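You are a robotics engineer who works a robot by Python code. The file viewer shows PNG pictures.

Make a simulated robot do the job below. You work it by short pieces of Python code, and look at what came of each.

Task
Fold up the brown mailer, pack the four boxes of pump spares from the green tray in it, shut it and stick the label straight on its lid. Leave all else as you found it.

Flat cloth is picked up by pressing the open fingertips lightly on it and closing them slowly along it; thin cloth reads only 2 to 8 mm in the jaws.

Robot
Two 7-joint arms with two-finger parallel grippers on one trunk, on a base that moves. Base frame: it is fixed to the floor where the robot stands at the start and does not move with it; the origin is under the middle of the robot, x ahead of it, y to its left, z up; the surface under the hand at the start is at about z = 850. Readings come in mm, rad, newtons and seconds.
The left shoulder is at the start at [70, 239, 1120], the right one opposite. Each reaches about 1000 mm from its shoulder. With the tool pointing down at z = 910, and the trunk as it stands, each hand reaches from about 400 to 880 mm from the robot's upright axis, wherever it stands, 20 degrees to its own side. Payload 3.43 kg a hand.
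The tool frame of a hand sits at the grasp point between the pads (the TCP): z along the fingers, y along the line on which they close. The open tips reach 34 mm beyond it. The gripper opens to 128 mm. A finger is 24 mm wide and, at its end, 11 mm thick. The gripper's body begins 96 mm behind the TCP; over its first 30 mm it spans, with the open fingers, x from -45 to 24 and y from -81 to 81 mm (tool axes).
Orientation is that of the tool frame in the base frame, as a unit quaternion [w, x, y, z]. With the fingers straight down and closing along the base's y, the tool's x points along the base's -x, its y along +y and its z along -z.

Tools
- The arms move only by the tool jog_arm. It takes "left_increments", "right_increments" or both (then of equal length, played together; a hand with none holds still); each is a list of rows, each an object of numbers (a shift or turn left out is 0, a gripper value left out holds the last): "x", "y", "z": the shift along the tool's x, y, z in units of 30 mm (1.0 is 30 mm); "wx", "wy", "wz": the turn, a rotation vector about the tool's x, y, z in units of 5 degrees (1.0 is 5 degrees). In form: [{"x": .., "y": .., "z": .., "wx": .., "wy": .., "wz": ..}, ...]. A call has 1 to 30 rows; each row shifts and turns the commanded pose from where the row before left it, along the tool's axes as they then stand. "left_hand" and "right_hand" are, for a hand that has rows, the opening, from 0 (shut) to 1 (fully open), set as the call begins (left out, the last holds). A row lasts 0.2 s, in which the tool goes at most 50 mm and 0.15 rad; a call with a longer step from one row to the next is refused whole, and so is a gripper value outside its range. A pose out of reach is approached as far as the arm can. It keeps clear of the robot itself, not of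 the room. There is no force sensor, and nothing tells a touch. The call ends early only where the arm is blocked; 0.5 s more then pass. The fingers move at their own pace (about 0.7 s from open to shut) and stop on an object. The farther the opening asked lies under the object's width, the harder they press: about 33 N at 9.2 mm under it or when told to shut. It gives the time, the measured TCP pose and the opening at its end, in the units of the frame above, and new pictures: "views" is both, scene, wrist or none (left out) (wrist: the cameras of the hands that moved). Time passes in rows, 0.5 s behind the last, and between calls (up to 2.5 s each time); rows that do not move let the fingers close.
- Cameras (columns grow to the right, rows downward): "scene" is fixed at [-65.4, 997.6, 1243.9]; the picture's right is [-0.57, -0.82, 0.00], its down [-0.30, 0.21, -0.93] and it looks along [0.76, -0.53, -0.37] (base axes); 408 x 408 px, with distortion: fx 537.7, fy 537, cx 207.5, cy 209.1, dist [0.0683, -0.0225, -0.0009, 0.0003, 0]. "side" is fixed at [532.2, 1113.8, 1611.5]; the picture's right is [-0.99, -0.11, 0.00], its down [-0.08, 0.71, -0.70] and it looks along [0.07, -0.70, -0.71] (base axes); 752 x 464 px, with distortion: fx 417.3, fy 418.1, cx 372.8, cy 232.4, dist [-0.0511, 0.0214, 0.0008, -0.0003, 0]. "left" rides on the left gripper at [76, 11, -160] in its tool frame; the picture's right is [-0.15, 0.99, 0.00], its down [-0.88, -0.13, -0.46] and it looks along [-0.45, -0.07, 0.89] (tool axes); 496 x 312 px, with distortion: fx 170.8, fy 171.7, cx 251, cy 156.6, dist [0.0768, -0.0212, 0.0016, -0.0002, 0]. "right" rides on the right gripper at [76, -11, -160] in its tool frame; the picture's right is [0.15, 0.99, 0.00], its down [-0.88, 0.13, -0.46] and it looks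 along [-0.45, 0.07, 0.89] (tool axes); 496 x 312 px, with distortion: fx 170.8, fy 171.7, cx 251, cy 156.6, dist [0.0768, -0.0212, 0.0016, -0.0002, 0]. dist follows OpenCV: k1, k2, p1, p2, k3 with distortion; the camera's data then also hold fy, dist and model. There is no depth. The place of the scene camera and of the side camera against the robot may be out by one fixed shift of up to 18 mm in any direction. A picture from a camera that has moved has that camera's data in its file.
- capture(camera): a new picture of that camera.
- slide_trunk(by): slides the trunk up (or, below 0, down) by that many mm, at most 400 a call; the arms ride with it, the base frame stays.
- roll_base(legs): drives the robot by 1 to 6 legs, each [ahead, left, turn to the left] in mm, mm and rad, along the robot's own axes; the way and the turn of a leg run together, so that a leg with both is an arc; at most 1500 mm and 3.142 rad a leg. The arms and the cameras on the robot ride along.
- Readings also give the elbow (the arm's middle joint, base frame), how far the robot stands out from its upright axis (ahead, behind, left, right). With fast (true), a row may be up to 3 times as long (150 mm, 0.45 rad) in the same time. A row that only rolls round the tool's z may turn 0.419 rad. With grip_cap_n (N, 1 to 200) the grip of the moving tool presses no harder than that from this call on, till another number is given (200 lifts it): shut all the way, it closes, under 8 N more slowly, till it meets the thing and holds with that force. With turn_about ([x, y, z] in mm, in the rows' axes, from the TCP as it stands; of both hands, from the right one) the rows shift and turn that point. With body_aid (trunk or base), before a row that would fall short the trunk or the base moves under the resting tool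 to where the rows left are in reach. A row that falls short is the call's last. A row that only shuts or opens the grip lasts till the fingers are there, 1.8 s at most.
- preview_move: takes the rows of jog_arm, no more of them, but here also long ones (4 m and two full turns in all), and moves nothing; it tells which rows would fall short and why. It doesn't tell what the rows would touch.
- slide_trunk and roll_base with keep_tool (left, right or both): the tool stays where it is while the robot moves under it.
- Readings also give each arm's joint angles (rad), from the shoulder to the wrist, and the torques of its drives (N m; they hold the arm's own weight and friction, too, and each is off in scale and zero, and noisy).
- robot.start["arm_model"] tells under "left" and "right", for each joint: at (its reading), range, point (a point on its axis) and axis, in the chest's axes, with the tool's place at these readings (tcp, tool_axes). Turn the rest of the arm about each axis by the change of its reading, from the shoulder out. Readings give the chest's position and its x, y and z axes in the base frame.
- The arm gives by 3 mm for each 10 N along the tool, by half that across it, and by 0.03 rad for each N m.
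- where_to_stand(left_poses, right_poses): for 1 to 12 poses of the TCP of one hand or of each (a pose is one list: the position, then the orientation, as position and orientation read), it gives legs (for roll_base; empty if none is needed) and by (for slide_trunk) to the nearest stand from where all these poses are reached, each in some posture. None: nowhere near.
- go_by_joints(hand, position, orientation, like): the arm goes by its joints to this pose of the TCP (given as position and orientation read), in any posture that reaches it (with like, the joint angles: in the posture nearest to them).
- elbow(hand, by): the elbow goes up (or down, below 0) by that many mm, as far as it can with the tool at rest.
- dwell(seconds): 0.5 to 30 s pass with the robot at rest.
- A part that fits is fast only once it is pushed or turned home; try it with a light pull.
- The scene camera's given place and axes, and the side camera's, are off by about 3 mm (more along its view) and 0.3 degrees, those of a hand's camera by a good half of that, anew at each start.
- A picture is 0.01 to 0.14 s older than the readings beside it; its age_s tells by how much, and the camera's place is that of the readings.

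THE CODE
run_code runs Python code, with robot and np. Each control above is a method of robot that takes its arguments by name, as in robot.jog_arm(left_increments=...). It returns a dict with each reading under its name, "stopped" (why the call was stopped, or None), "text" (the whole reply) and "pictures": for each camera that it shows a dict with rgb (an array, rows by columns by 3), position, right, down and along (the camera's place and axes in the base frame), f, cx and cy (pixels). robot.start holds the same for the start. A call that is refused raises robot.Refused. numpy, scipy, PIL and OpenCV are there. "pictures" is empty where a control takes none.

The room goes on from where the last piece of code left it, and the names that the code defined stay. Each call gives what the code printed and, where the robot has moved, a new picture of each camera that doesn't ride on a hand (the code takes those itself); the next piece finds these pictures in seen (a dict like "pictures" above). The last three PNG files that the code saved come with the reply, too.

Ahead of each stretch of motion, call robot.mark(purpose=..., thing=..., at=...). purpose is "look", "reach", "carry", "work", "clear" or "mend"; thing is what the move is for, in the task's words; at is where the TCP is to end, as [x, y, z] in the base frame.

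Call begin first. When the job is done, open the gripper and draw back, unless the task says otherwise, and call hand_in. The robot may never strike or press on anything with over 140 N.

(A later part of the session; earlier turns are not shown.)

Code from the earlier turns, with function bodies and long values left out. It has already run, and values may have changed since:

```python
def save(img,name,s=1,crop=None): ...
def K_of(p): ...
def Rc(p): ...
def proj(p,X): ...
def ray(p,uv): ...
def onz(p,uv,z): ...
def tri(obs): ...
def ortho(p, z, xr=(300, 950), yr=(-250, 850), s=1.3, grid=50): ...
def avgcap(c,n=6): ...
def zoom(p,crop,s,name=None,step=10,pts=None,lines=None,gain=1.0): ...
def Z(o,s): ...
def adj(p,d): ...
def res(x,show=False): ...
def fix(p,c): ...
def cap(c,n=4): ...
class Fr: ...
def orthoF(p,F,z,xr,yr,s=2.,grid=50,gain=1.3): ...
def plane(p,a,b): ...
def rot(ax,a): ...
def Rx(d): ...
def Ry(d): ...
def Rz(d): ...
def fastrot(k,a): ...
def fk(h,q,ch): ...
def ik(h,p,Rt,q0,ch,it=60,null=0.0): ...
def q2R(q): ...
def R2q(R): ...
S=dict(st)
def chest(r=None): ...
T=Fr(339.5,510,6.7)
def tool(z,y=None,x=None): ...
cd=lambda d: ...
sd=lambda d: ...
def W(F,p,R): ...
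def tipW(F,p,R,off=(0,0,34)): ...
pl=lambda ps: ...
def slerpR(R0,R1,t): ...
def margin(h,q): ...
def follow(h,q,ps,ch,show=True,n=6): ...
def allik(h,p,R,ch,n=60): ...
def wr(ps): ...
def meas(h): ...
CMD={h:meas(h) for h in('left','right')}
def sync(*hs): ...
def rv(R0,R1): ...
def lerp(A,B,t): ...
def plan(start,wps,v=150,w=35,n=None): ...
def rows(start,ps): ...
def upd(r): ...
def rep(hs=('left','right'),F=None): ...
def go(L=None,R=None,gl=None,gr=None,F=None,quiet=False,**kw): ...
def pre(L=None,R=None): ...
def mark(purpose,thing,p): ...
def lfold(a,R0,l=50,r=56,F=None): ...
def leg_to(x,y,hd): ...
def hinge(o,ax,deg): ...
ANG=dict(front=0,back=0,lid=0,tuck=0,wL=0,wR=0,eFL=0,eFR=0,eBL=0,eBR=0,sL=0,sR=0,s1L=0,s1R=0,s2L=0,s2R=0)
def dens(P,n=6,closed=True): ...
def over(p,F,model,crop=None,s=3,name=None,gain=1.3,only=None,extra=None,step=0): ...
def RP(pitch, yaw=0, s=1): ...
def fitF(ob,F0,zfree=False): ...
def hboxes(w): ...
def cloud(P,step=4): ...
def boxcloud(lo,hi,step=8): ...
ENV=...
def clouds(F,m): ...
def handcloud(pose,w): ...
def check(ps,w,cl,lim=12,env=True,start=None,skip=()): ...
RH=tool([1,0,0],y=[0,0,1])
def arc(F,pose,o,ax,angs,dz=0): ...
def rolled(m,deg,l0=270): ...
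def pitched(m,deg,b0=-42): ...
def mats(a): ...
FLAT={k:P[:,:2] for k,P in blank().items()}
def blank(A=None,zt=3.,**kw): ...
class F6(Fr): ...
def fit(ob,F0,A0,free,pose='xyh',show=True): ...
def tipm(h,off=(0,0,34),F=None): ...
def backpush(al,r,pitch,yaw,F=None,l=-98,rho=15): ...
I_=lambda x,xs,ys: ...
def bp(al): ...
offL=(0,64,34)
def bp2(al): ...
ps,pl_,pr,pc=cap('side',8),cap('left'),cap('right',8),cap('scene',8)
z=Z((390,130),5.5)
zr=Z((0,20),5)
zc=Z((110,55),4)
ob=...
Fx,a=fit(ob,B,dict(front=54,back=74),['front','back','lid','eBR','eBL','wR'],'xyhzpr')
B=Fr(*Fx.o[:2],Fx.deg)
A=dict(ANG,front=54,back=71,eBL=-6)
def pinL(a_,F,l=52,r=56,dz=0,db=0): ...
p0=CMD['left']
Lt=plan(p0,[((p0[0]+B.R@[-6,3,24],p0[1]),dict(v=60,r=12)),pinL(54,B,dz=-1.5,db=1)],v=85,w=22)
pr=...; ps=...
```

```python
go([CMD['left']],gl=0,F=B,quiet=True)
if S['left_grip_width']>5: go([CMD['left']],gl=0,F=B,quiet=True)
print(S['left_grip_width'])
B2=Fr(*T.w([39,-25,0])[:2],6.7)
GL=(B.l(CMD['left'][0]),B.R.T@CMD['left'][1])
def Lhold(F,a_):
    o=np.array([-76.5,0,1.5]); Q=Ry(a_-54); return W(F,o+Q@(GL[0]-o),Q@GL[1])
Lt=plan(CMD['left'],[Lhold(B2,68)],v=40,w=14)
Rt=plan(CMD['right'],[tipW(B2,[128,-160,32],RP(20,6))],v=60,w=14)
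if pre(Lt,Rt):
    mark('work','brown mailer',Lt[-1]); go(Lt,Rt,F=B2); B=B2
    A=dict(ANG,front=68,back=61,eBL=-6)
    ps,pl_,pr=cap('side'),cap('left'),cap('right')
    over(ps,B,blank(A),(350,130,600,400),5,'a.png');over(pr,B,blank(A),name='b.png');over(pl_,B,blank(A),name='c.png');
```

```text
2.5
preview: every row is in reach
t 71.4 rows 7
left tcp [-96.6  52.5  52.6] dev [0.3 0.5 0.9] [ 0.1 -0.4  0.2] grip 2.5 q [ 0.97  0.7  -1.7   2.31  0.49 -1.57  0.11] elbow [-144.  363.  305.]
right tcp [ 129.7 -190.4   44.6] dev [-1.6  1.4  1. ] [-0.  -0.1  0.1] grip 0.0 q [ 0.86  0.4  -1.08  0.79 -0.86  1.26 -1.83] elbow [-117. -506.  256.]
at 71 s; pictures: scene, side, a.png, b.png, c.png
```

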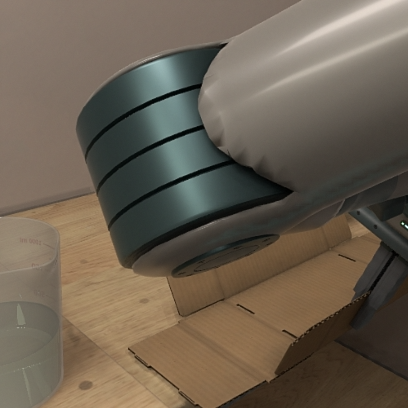

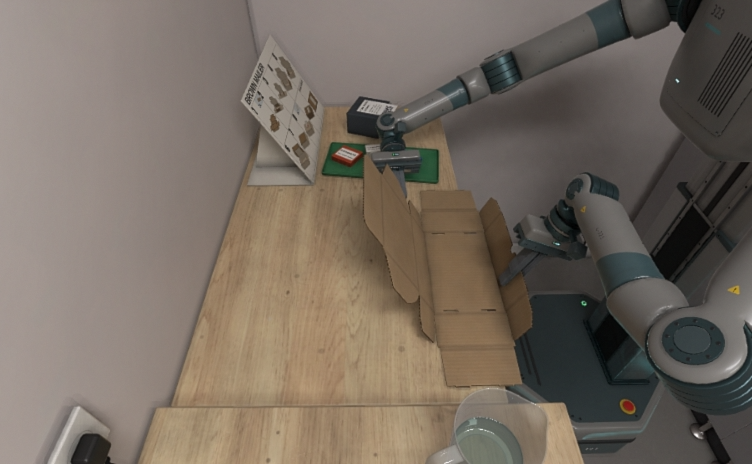

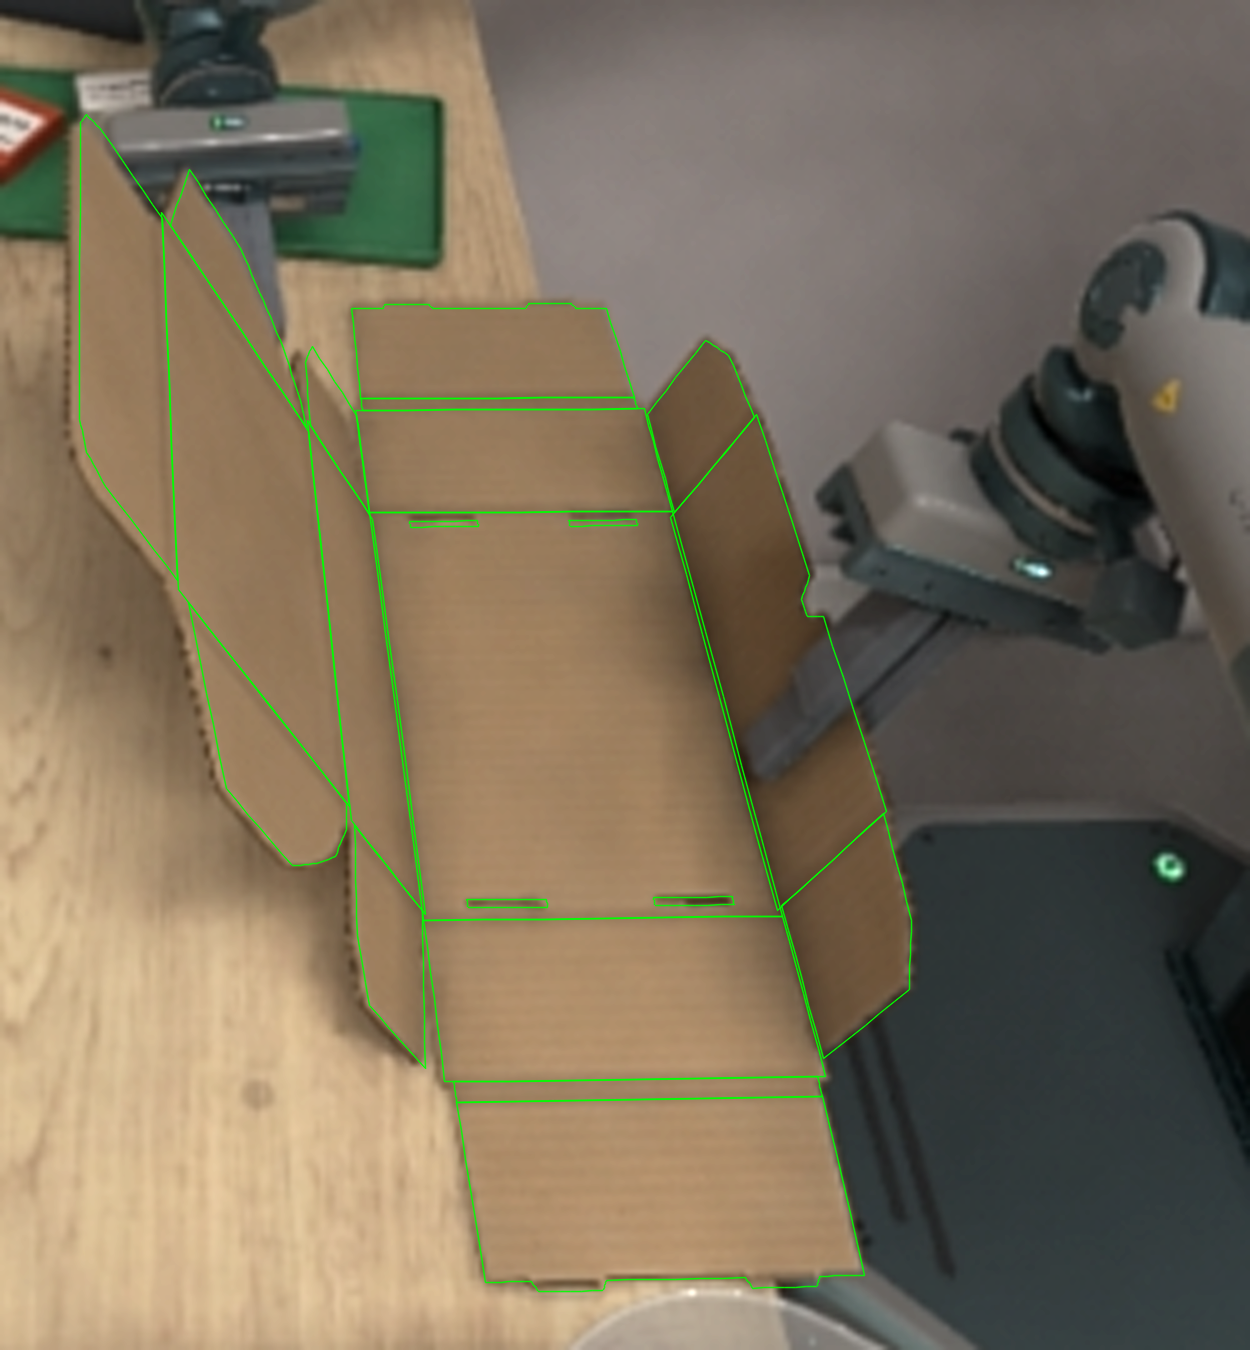

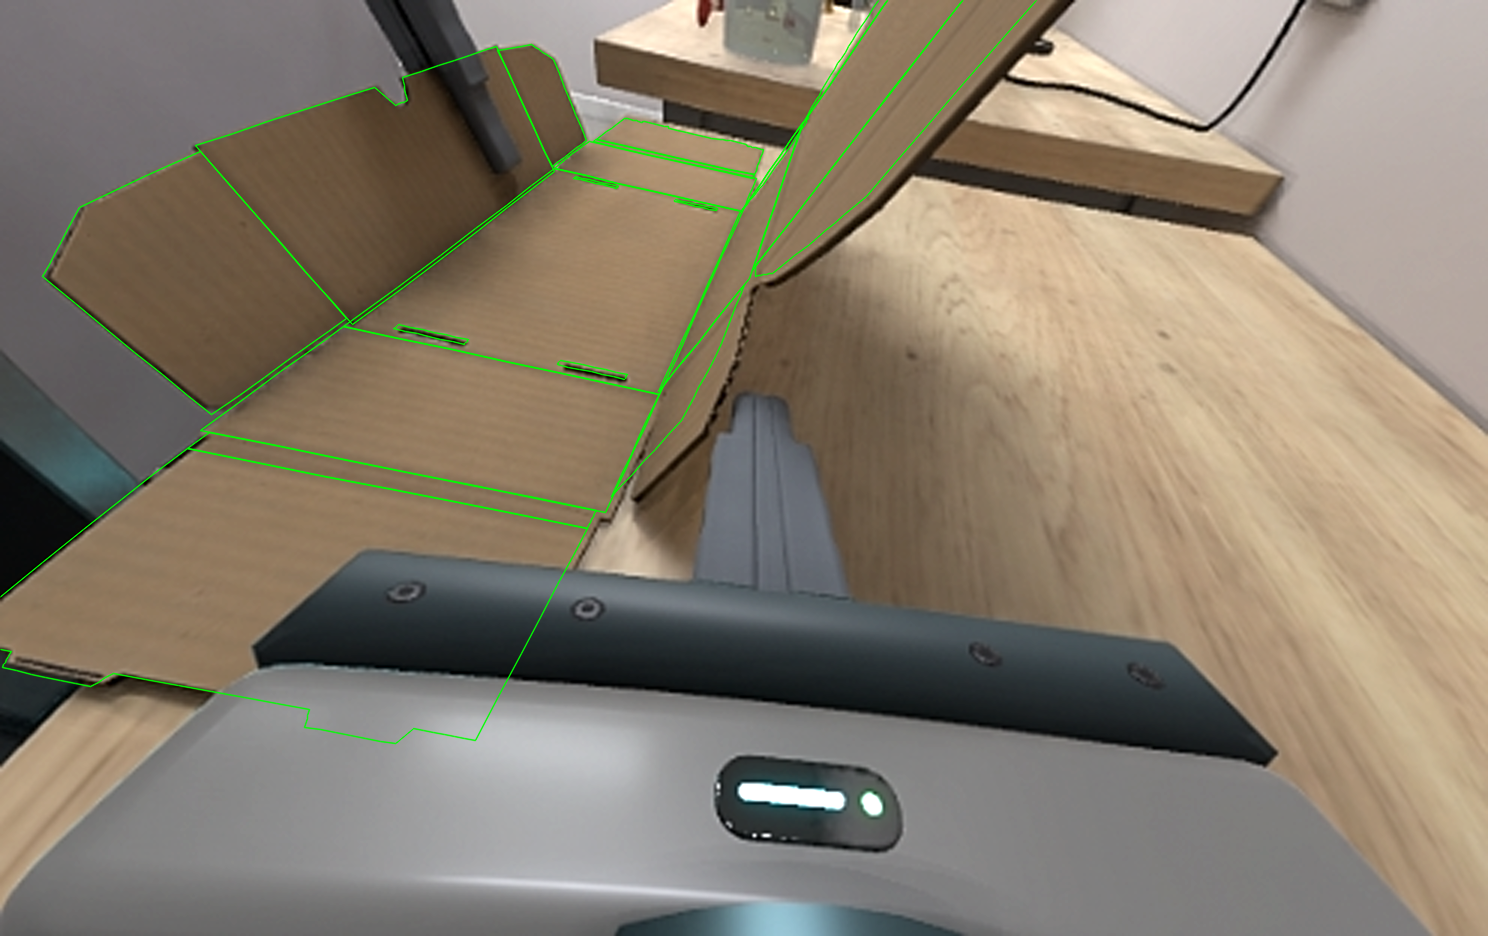

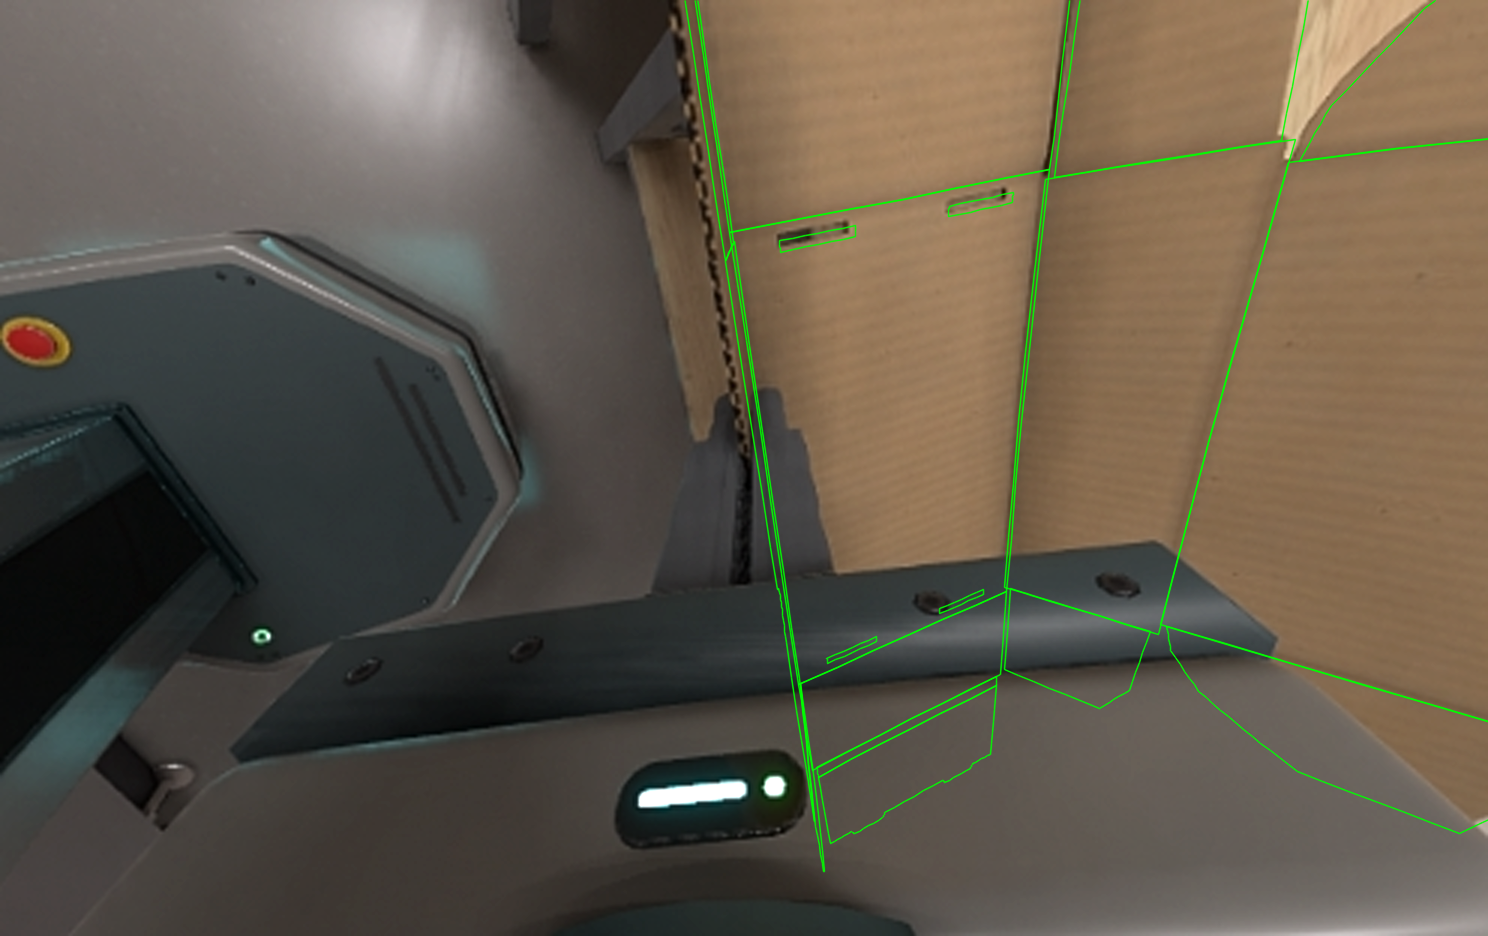

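```python
def earpush(F,ear,Aa,th,s,h,R,gap=0):
    sg=1 if ear[2]=='L' else -1; fb=1 if ear[1]=='B' else -1
    a_=dict(Aa); a_[ear]=th; M=mats(a_)[ear]
    c=(M@[fb*(76.5+h),sg*(116.5+s),0,1])[:3]; m_=-M[:3,2]
    sup=max(-m_@(R@[x,y,0]) for x in(-12,12) for y in(-11,11))
    return tipW(F,c+m_*(sup+gap),R)
A=dict(ANG,front=68,back=60,eBL=-6,eBR=-5)
def sweep(F,ear,Aa,ths,Rf,s=45,h=32): return [earpush(F,ear,Aa,t,s,h,Rf(t)) for t in ths]
Rb_=lambda t:RP(I_(t,[0,90,150],[19,19,19]),I_(t,[0,60,150],[8,0,-4]))
Rf_=lambda t:RP(I_(t,[0,90,150],[19,19,19]),I_(t,[0,60,150],[-12,-4,4]))
for t in(0,30,60,90,120,150):
    p=earpush(B,'eBR',A,t,45,32,Rb_(t)); print(t,B.l(p[0]+p[1][:,2]*34).round(0),end=' '); check([p],0,clouds(B,blank(dict(A,eBR=t),zt=0)),lim=10)
A1=dict(A,eBR=66)
for t in(0,30,60,90,120,145):
    p=earpush(B,'eFR',A1,t,45,36,Rf_(t)); print(t,B.l(p[0]+p[1][:,2]*34).round(0),end=' '); check([p],0,clouds(B,blank(dict(A1,eFR=t),zt=0)),lim=10)
```

```text
0 [ 107. -161.   21.] close: {'tip+/table': (9.4, 0), 'tip-/table': (9.6, 0), 'sbox/tray': (7.9, 0), 'hous/items': (4.6, 0), 'sbox/items': (-13.9, 0), 'wrist/items': (0.2, 0), 'tip+/eBR': (7.8, 0), 'fin+/eBR': (8.7, 0), 'tip-/eBR': (-1.1, 0), 'fin-/eBR': (5.4, 0)}
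30 [  85. -164.   33.] close: {'sbox/items': (-4.5, 0), 'tip+/eBR': (8.1, 0), 'tip-/eBR': (1.3, 0)}
60 [  64. -150.   46.] close: {'tip+/eBR': (5.0, 0), 'tip-/eBR': (0.4, 0)}
90 [  54. -122.   52.] close: {'tip+/eBR': (0.3, 0), 'tip-/eBR': (0.4, 0)}
120 [  56. -100.   50.] close: {'tip+/eBR': (0.5, 0), 'tip-/eBR': (4.6, 0)}
150 [ 64. -84.  46.] close: {'tip+/eBR': (1.1, 0), 'tip-/eBR': (8.1, 0)}
0 [-105. -161.   29.] close: {'tip+/eFR': (0.5, 0), 'fin+/eFR': (6.5, 0)}
30 [ -82. -163.   38.] close: {'tip+/eFR': (1.1, 0), 'tip-/eFR': (8.1, 0)}
60 [ -59. -149.   47.] close: {'tip+/eFR': (1.0, 0), 'tip-/eFR': (4.7, 0)}
90 [ -48. -122.   52.] close: {'tip+/eFR': (0.5, 0), 'tip-/eFR': (0.5, 0)}
120 [ -50. -101.   51.] close: {'tip+/eFR': (5.2, 0), 'tip-/eFR': (0.4, 0)}
145 [-58. -86.  48.] close: {'tip+/eFR': (8.1, 0), 'tip-/eFR': (0.6, 0)}
at 71 s; pictures: none, as the robot has not moved
```

```python
ps_=cap('side'); pl=cap('left'); pr=cap('right')
over(ps_,B,blank(A),crop=(250,60,560,330),s=3,name='a.png')
over(pl,B,blank(A),s=2,name='b.png')
over(pr,B,blank(A),s=2,name='c.png')
```

```text
at 71 s; pictures: a.png, b.png, c.png
```

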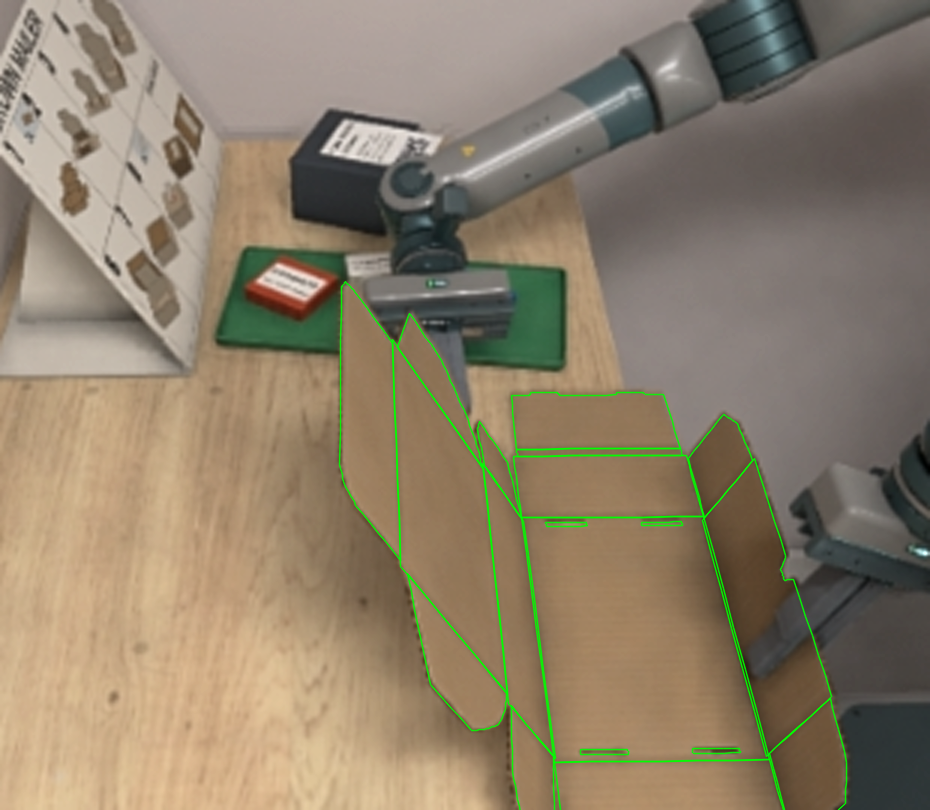

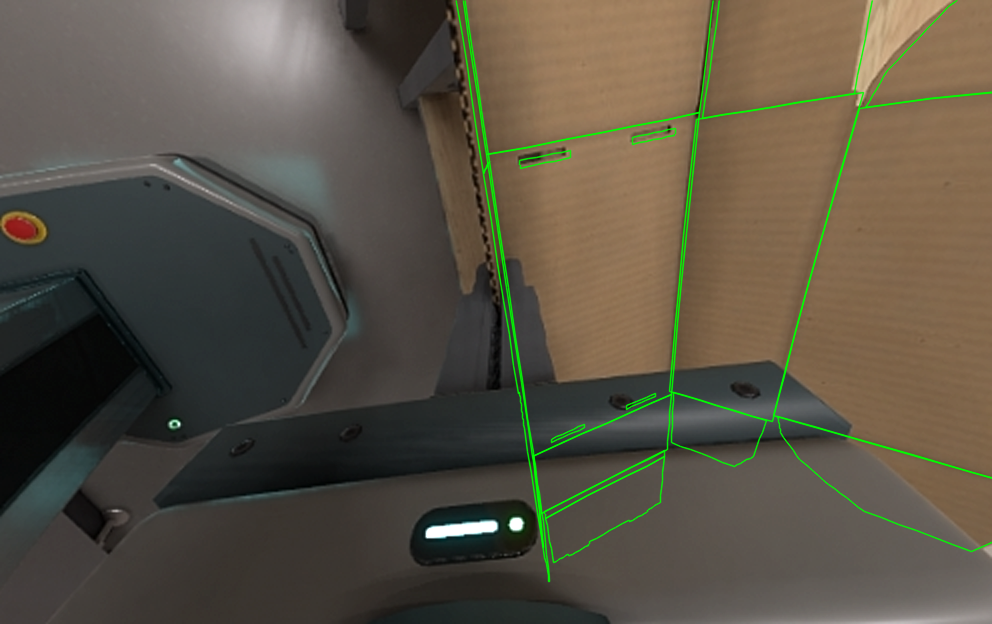

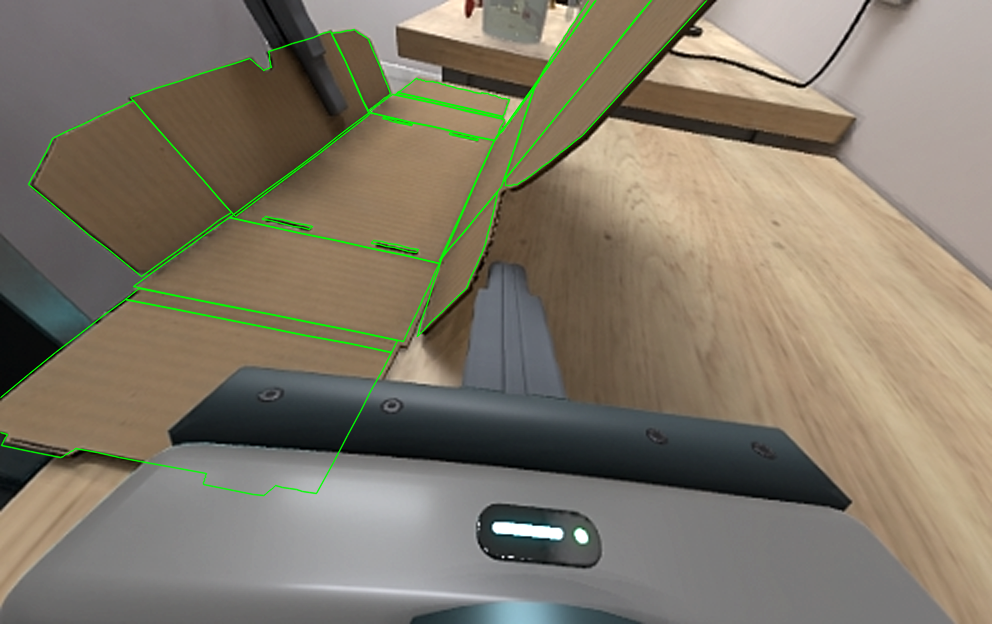

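```python
for k,P_ in FLAT.items(): print(k,np.round(P_,1).tolist() if len(P_)<14 else (len(P_),np.round(P_[::2],0).tolist()))
for k,c_ in ENV.items():
    q_=T.l(c_); print(k,q_.min(0).round(0),q_.max(0).round(0))
rep(F=B)
```

```text
base [[-76.5, -120.0], [76.5, -120.0], [76.5, 120.0], [-76.5, 120.0]]
front [[-76.5, -116.5], [-76.5, 116.5], [-152.0, 116.5], [-152.0, 12.0], [-143.0, 5.0], [-143.0, -5.0], [-152.0, -12.0], [-152.0, -116.5]]
back [[76.5, -116.5], [153.5, -116.5], [153.5, 116.5], [76.5, 116.5]]
lid [[153.5, -109.5], [302.0, -109.5], [302.0, 109.5], [153.5, 109.5]]
tuck [[302.0, -105.0], [355.0, -104.0], [368.0, -99.0], [373.0, -87.0], [373.0, 87.0], [368.0, 99.0], [355.0, 104.0], [302.0, 105.0]]
wL [[156.0, 109.5], [160.0, 125.0], [175.0, 147.0], [195.0, 162.0], [218.0, 177.0], [271.0, 177.0], [294.0, 109.5]]
eBL [[80.0, 116.5], [80.0, 189.0], [135.0, 189.0], [147.0, 165.0], [150.0, 116.5]]
eFL [[-80.0, 116.5], [-80.0, 189.0], [-135.0, 189.0], [-147.0, 165.0], [-150.0, 116.5]]
sL [[-76.5, 120.0], [76.5, 120.0], [76.5, 195.5], [-76.5, 195.5]]
s1L [[-73.0, 195.5], [73.0, 195.5], [73.0, 204.5], [-73.0, 204.5]]
s2L [[-73.0, 204.5], [73.0, 204.5], [71.0, 278.0], [54.0, 278.0], [52.0, 282.0], [28.0, 282.0], [26.0, 278.0], [-26.0, 278.0], [-28.0, 282.0], [-52.0, 282.0], [-54.0, 278.0], [-71.0, 278.0]]
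slotL1 [[23.0, 110.0], [57.0, 110.0], [57.0, 114.0], [23.0, 114.0]]
slotL-1 [[-23.0, 110.0], [-57.0, 110.0], [-57.0, 114.0], [-23.0, 114.0]]
wR [[156.0, -109.5], [160.0, -125.0], [175.0, -147.0], [195.0, -162.0], [218.0, -177.0], [271.0, -177.0], [294.0, -109.5]]
eBR [[80.0, -116.5], [80.0, -189.0], [135.0, -189.0], [147.0, -165.0], [150.0, -116.5]]
eFR [[-80.0, -116.5], [-80.0, -189.0], [-135.0, -189.0], [-147.0, -165.0], [-150.0, -116.5]]
sR [[-76.5, -120.0], [76.5, -120.0], [76.5, -195.5], [-76.5, -195.5]]
s1R [[-73.0, -195.5], [73.0, -195.5], [73.0, -204.5], [-73.0, -204.5]]
s2R [[-73.0, -204.5], [73.0, -204.5], [71.0, -278.0], [54.0, -278.0], [52.0, -282.0], [28.0, -282.0], [26.0, -278.0], [-26.0, -278.0], [-28.0, -282.0], [-52.0, -282.0], [-54.0, -278.0], [-71.0, -278.0]]
slotR1 [[23.0, -110.0], [57.0, -110.0], [57.0, -114.0], [23.0, -114.0]]
slotR-1 [[-23.0, -110.0], [-57.0, -110.0], [-57.0, -114.0], [-23.0, -114.0]]
table [  -0. -780.  -35.] [612. 282.   0.]
table2 [-82. 307.  10.] [600. 520.  49.]
jug [ 15. 325.  49.] [145. 470. 205.]
tray [  36. -554.    0.] [ 391. -341.   12.]
items [  98. -530.    0.] [ 372. -361.   42.]
card [ 411. -763.    0.] [ 550. -338.  225.]
disp [ 169. -723.    0.] [ 345. -566.   85.]
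left tcp [-96.6  52.5  52.6] dev [0.3 0.5 0.9] [ 0.1 -0.4  0.2] grip 2.5 q [ 0.97  0.7  -1.7   2.31  0.49 -1.57  0.11] elbow [-144.  363.  305.]
right tcp [ 129.7 -190.4   44.6] dev [-1.6  1.4  1. ] [-0.  -0.1  0.1] grip 0.0 q [ 0.86  0.4  -1.08  0.79 -0.86  1.26 -1.83] elbow [-117. -506.  256.]
at 71 s; pictures: none, as the robot has not moved
```

```python
Rb_=lambda t:RP(I_(t,[0,50,90,150],[24,21,19,19]),I_(t,[0,60,150],[8,0,-4]))
ths=[-6,10,25,40,55,70,85,100,115,130,142,152]
pb=[earpush(B,'eBR',A,t,45,I_(t,[0,90,150],[42,34,30]),Rb_(t)) for t in ths]
for t,p_ in zip(ths,pb):
    print(t,B.l(p_[0]+p_[1]@[0,0,34]).round(1),end=' ')
    cl=clouds(B,blank(A,eBR=t)); cl['Lhand']=handcloud(CMD['left'],3)
    check([p_],0,cl,lim=8)
_=follow('right',np.array(S['right_joint angles']),pb,chest())
```

```text
-6 [ 115.8 -159.5   27.3] close: {'sbox/items': (5.9, 0), 'tip+/eBR': (7.2, 0), 'tip-/eBR': (-2.2, 0), 'fin-/eBR': (3.3, 0)}
10 [ 105.1 -163.8   32.5] close: {'sbox/items': (6.7, 0), 'tip-/eBR': (3.3, 0), 'fin-/eBR': (7.8, 0)}
25 [  93.2 -164.5   37.8] close: {'tip-/eBR': (3.0, 0)}
40 [  81.1 -161.1   43.2] close: {'tip-/eBR': (3.2, 0)}
55 [  69.9 -153.4   48.2] close: {'tip-/eBR': (3.6, 0)}
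70 [  60.9 -141.9   51.8] close: {'tip+/eBR': (6.7, 0), 'tip-/eBR': (3.5, 0)}
85 [  55.4 -127.4   53.4] close: {'tip+/eBR': (4.5, 0), 'tip-/eBR': (3.1, 0)}
100 [  53.9 -114.3   53. ] close: {'tip+/eBR': (3.3, 0), 'tip-/eBR': (4.4, 0)}
115 [  55.  -103.2   51.2] close: {'tip+/eBR': (3.2, 0), 'tip-/eBR': (6.7, 0)}
130 [ 58.  -93.5  48.3] close: {'tip+/eBR': (3.2, 0)}
142 [ 60.6 -87.5  45.9] close: {'tip+/eBR': (3.3, 0)}
152 [ 63.6 -82.6  43.6] close: {'tip+/eBR': (3.7, 0)}
  right 0.0 0.75 [ 0.87  0.42 -1.12  0.84 -0.91  1.24 -1.79] elbow [-113. -515.  261.]
  right 0.0 0.77 [ 0.84  0.47 -1.11  0.95 -0.9   1.19 -1.75] elbow [-128. -536.  257.]
  right 0.0 0.83 [ 0.8   0.52 -1.1   1.06 -0.9   1.12 -1.7 ] elbow [-144. -556.  252.]
  right 0.0 0.9 [ 0.76  0.56 -1.09  1.17 -0.91  1.05 -1.66] elbow [-160. -572.  247.]
  right 0.0 0.97 [ 0.73  0.59 -1.08  1.26 -0.92  0.97 -1.62] elbow [-174. -583.  242.]
  right 0.0 1.0 [ 0.7   0.6  -1.07  1.33 -0.93  0.91 -1.58] elbow [-182. -587.  237.]
  right 0.0 0.99 [ 0.69  0.59 -1.07  1.36 -0.94  0.88 -1.56] elbow [-185. -584.  232.]
  right 0.0 0.98 [ 0.68  0.58 -1.07  1.38 -0.96  0.84 -1.54] elbow [-185. -578.  228.]
  right 0.0 0.96 [ 0.67  0.56 -1.07  1.38 -0.98  0.82 -1.52] elbow [-184. -572.  224.]
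  right 0.0 0.95 [ 0.67  0.54 -1.07  1.37 -1.    0.8  -1.51] elbow [-182. -565.  221.]
  right 0.0 0.93 [ 0.67  0.53 -1.07  1.36 -1.01  0.79 -1.51] elbow [-181. -560.  218.]
  right 0.0 0.92 [ 0.67  0.52 -1.07  1.35 -1.02  0.78 -1.5 ] elbow [-180. -555.  216.]
at 71 s; pictures: none, as the robot has not moved
```

```python
tr=plan(CMD['right'],[(p_,dict(v=80)) for p_ in pb])
mark('work','right back ear of the brown mailer',pb[-1])
go(R=tr,F=B)
ps_=cap('side'); pl=cap('left'); pr=cap('right')
A1=dict(A,eBR=150)
over(ps_,B,blank(A1),crop=(320,130,540,330),s=4,name='a.png')
over(pl,B,blank(A1),s=2,name='b.png')
over(pr,B,blank(A1),s=2,name='c.png')
```

```text
t 74.0 rows 11
right tcp [  58.1 -115.2   56.5] dev [-3.3 -0.5  1.9] [-0.1  0.1 -0. ] grip 0.0 q [ 0.7   0.55 -1.14  1.39 -0.96  0.74 -1.52] elbow [-178. -563.  226.]
at 74 s; pictures: scene, side, a.png, b.png, c.png
```

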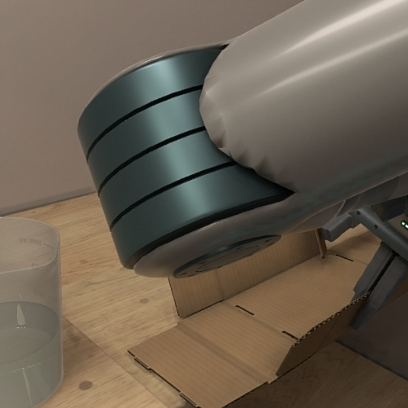

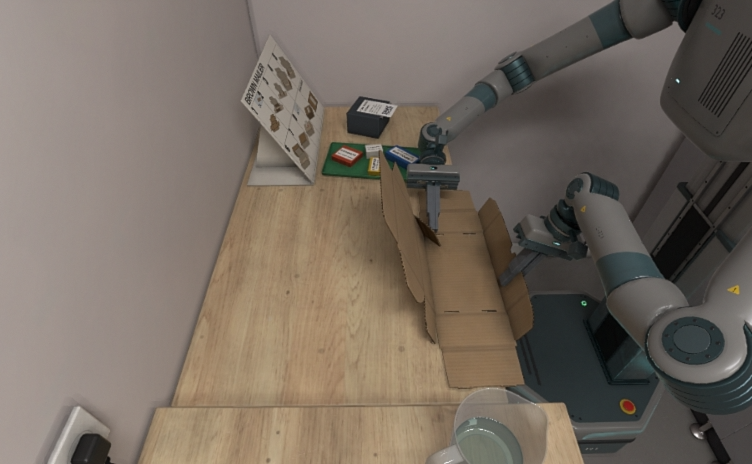

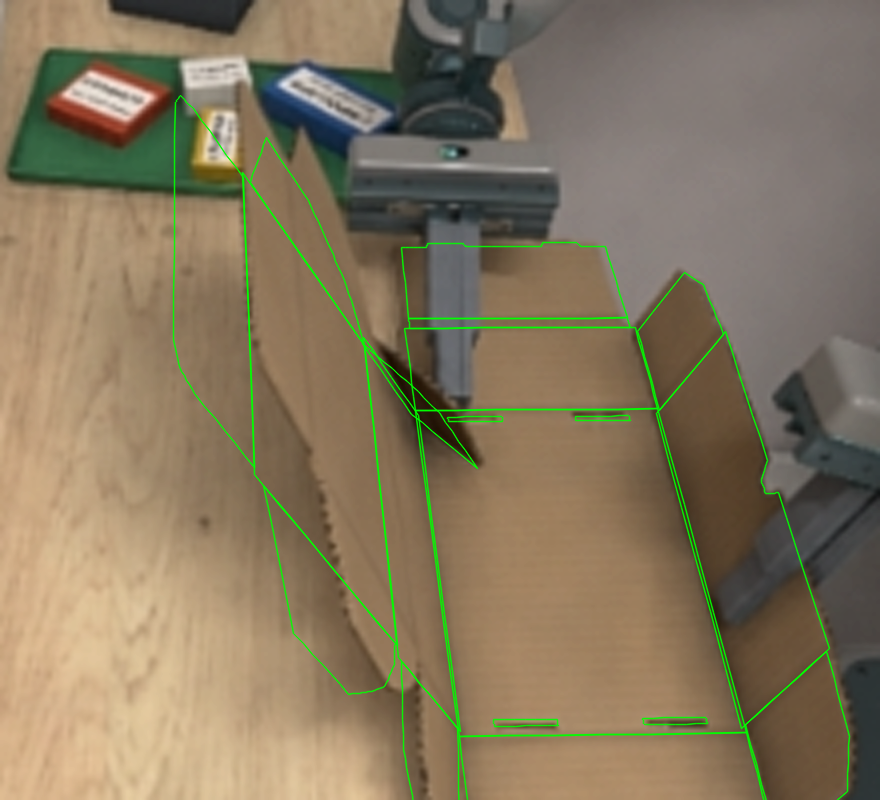

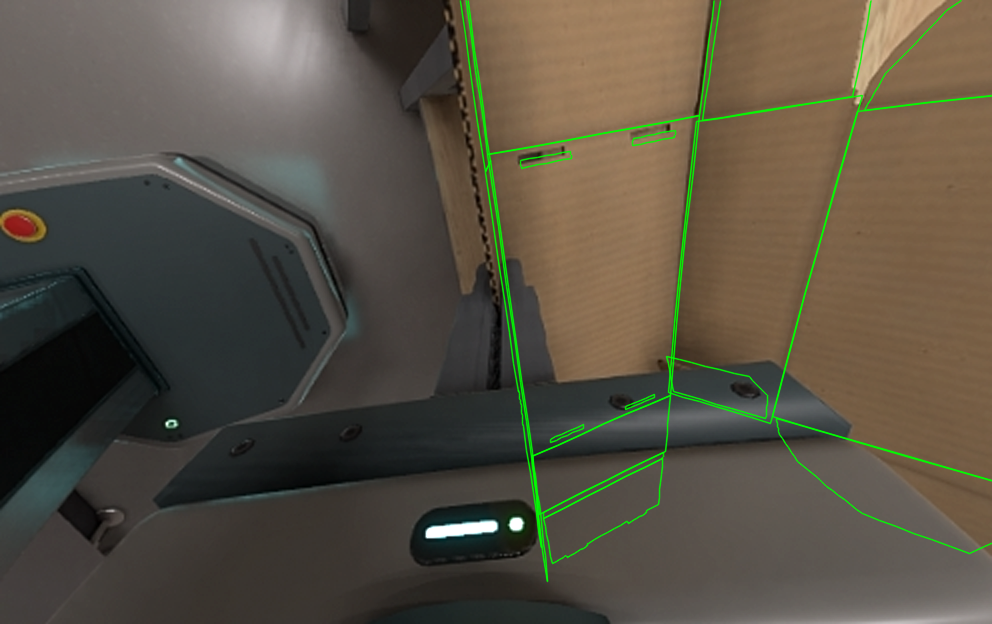

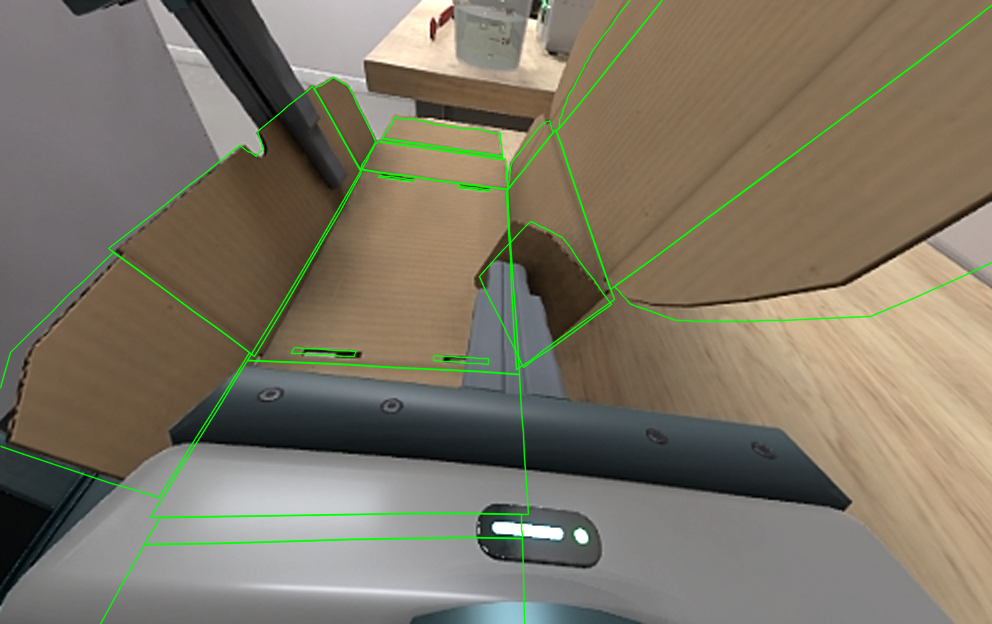

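```python
ps_=cap('side'); pl=cap('left'); pr=cap('right')
zoom(ps_,(365,140,465,350),6,'a.png',gain=1.3)
zoom(pr,(200,0,496,230),4,'b.png',gain=1.4,step=20)
zoom(pl,(230,0,496,312),3,'c.png',gain=1.4,step=20)
print(S['t'])
```

```text
74.0
at 74 s; pictures: a.png, b.png, c.png
```

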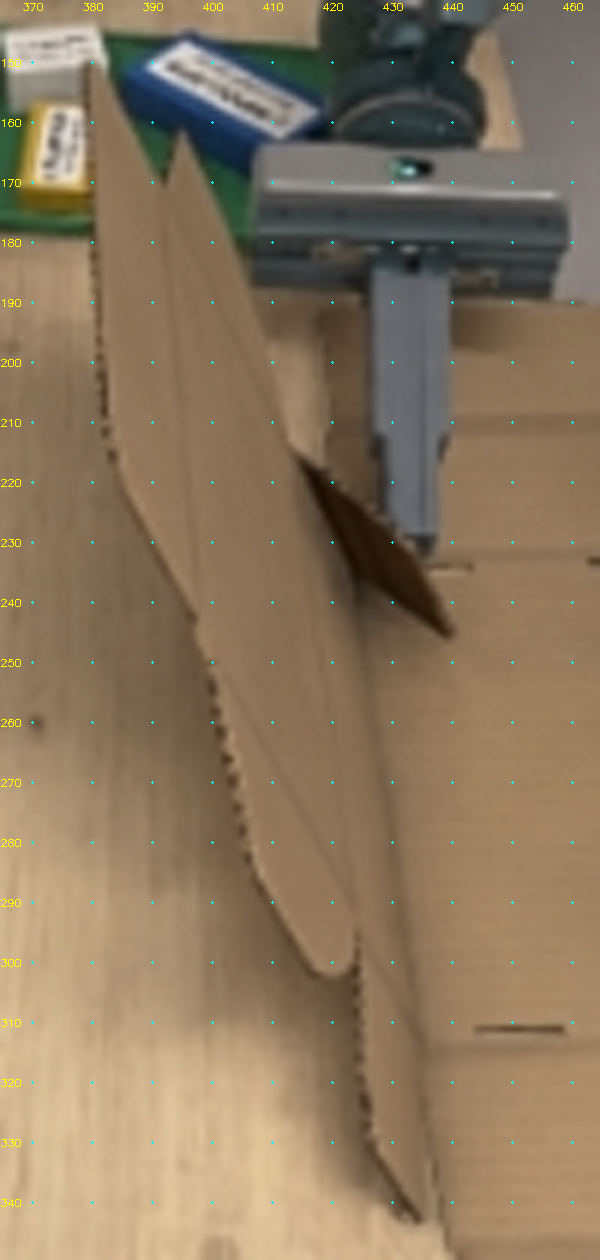

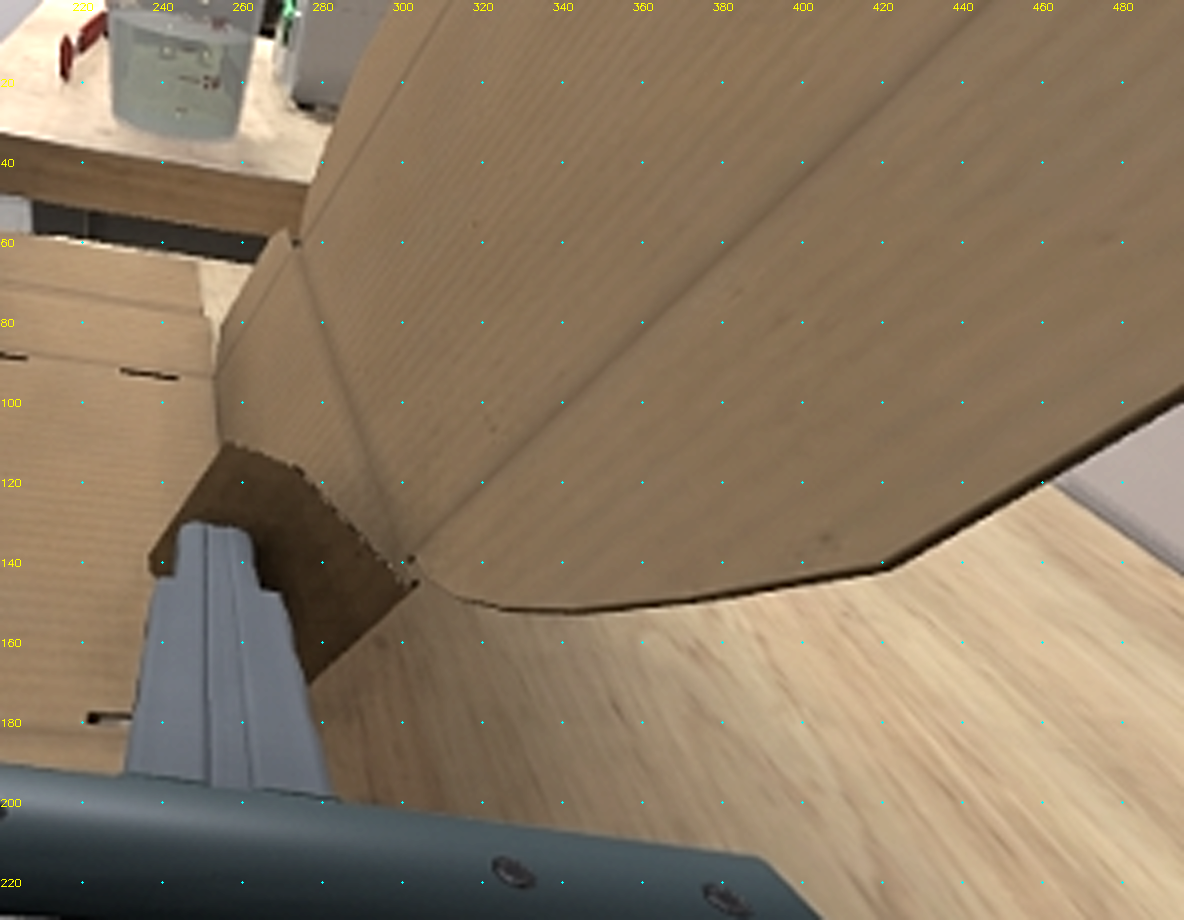

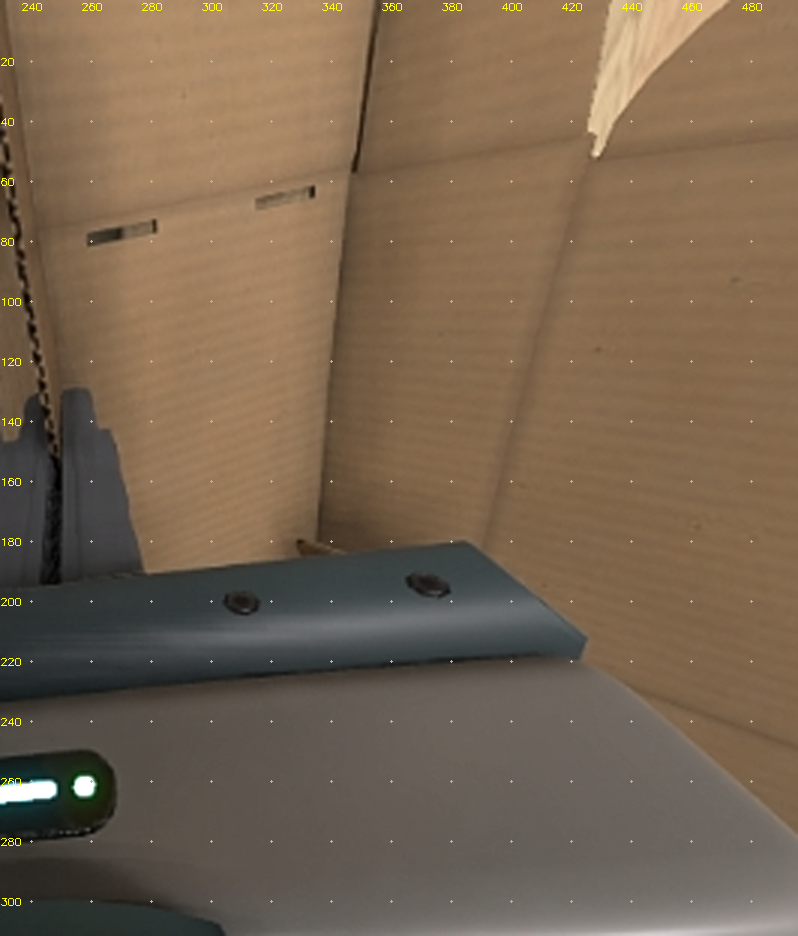

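```python
ob=[(ps_,(395,161.5),'wR',(271,-177)),(ps_,(392,170),'lid',(300,-107)),(ps_,(397.5,244),'lid',(300,107)),(ps_,(407.5,285),'wL',(271,177)),
(ps_,(440,245.5),'eBR',(80,-189,1.5)),(ps_,(414,215.5),'back',(151,-116.5)),(ps_,(434.5,343),'eBL',(80,189)),(ps_,(427,331),'eBL',(135,189)),
(ps_,(451,311),'base',(40,112)),(ps_,(380.5,150),'tuck',(366,-100)),
(pr,(421,141),'wR',(218,-177,3)),(pr,(302,139),'back',(154,-109.5,3)),(pr,(303,145),'back',(150,-116.5,3)),(pr,(257,110),'eBR',(135,-189,1.5)),(pr,(274,116.5),'eBR',(147,-165,1.5)),(pr,(237,139),'eBR',(80,-189,1.5)),
(pr,(273,60),'back',(154,109.5,3)),(pr,(236.5,93),'base',(40,112)),
(pl,(428.5,51.5),'back',(154.5,109.5,3)),(pl,(425.5,44),'back',(150,116.5,3)),(pl,(324.5,65),'base',(40,112)),(pl,(270,77),'base',(-40,112)),(pl,(347.5,57),'base',(78,118))]
Fx,A1=fit(ob,B,dict(A,eBR=145),['back','lid','tuck','wL','wR','eBR','eBL'])
print(T.l(Fx.o),Fx.deg)
over(ps_,Fx,blank(A1),crop=(320,130,540,350),s=4,name='a.png')
over(pr,Fx,blank(A1),s=2,name='c.png')
```

```text
F6(T [ 39.5 -23.7   0. ], yaw 1.04, pitch 0.00, roll 0.00) {'back': 66.1, 'lid': 1.9, 'tuck': -0.6, 'wL': 0.1, 'wR': 0.1, 'eBR': 148.0, 'eBL': -7.1} res [1.  0.7 1.7 0.9 1.7 1.6 1.7 0.7 0.8 1.5 0.5 0.8 3.1 1.7 1.5 0.9 1.9 0.9
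 1.  1.1 2.2 2.4 1.7]
[ 39.53906304 -23.67384784   0.        ] 7.7431197224030965
at 74 s; pictures: a.png, c.png
```

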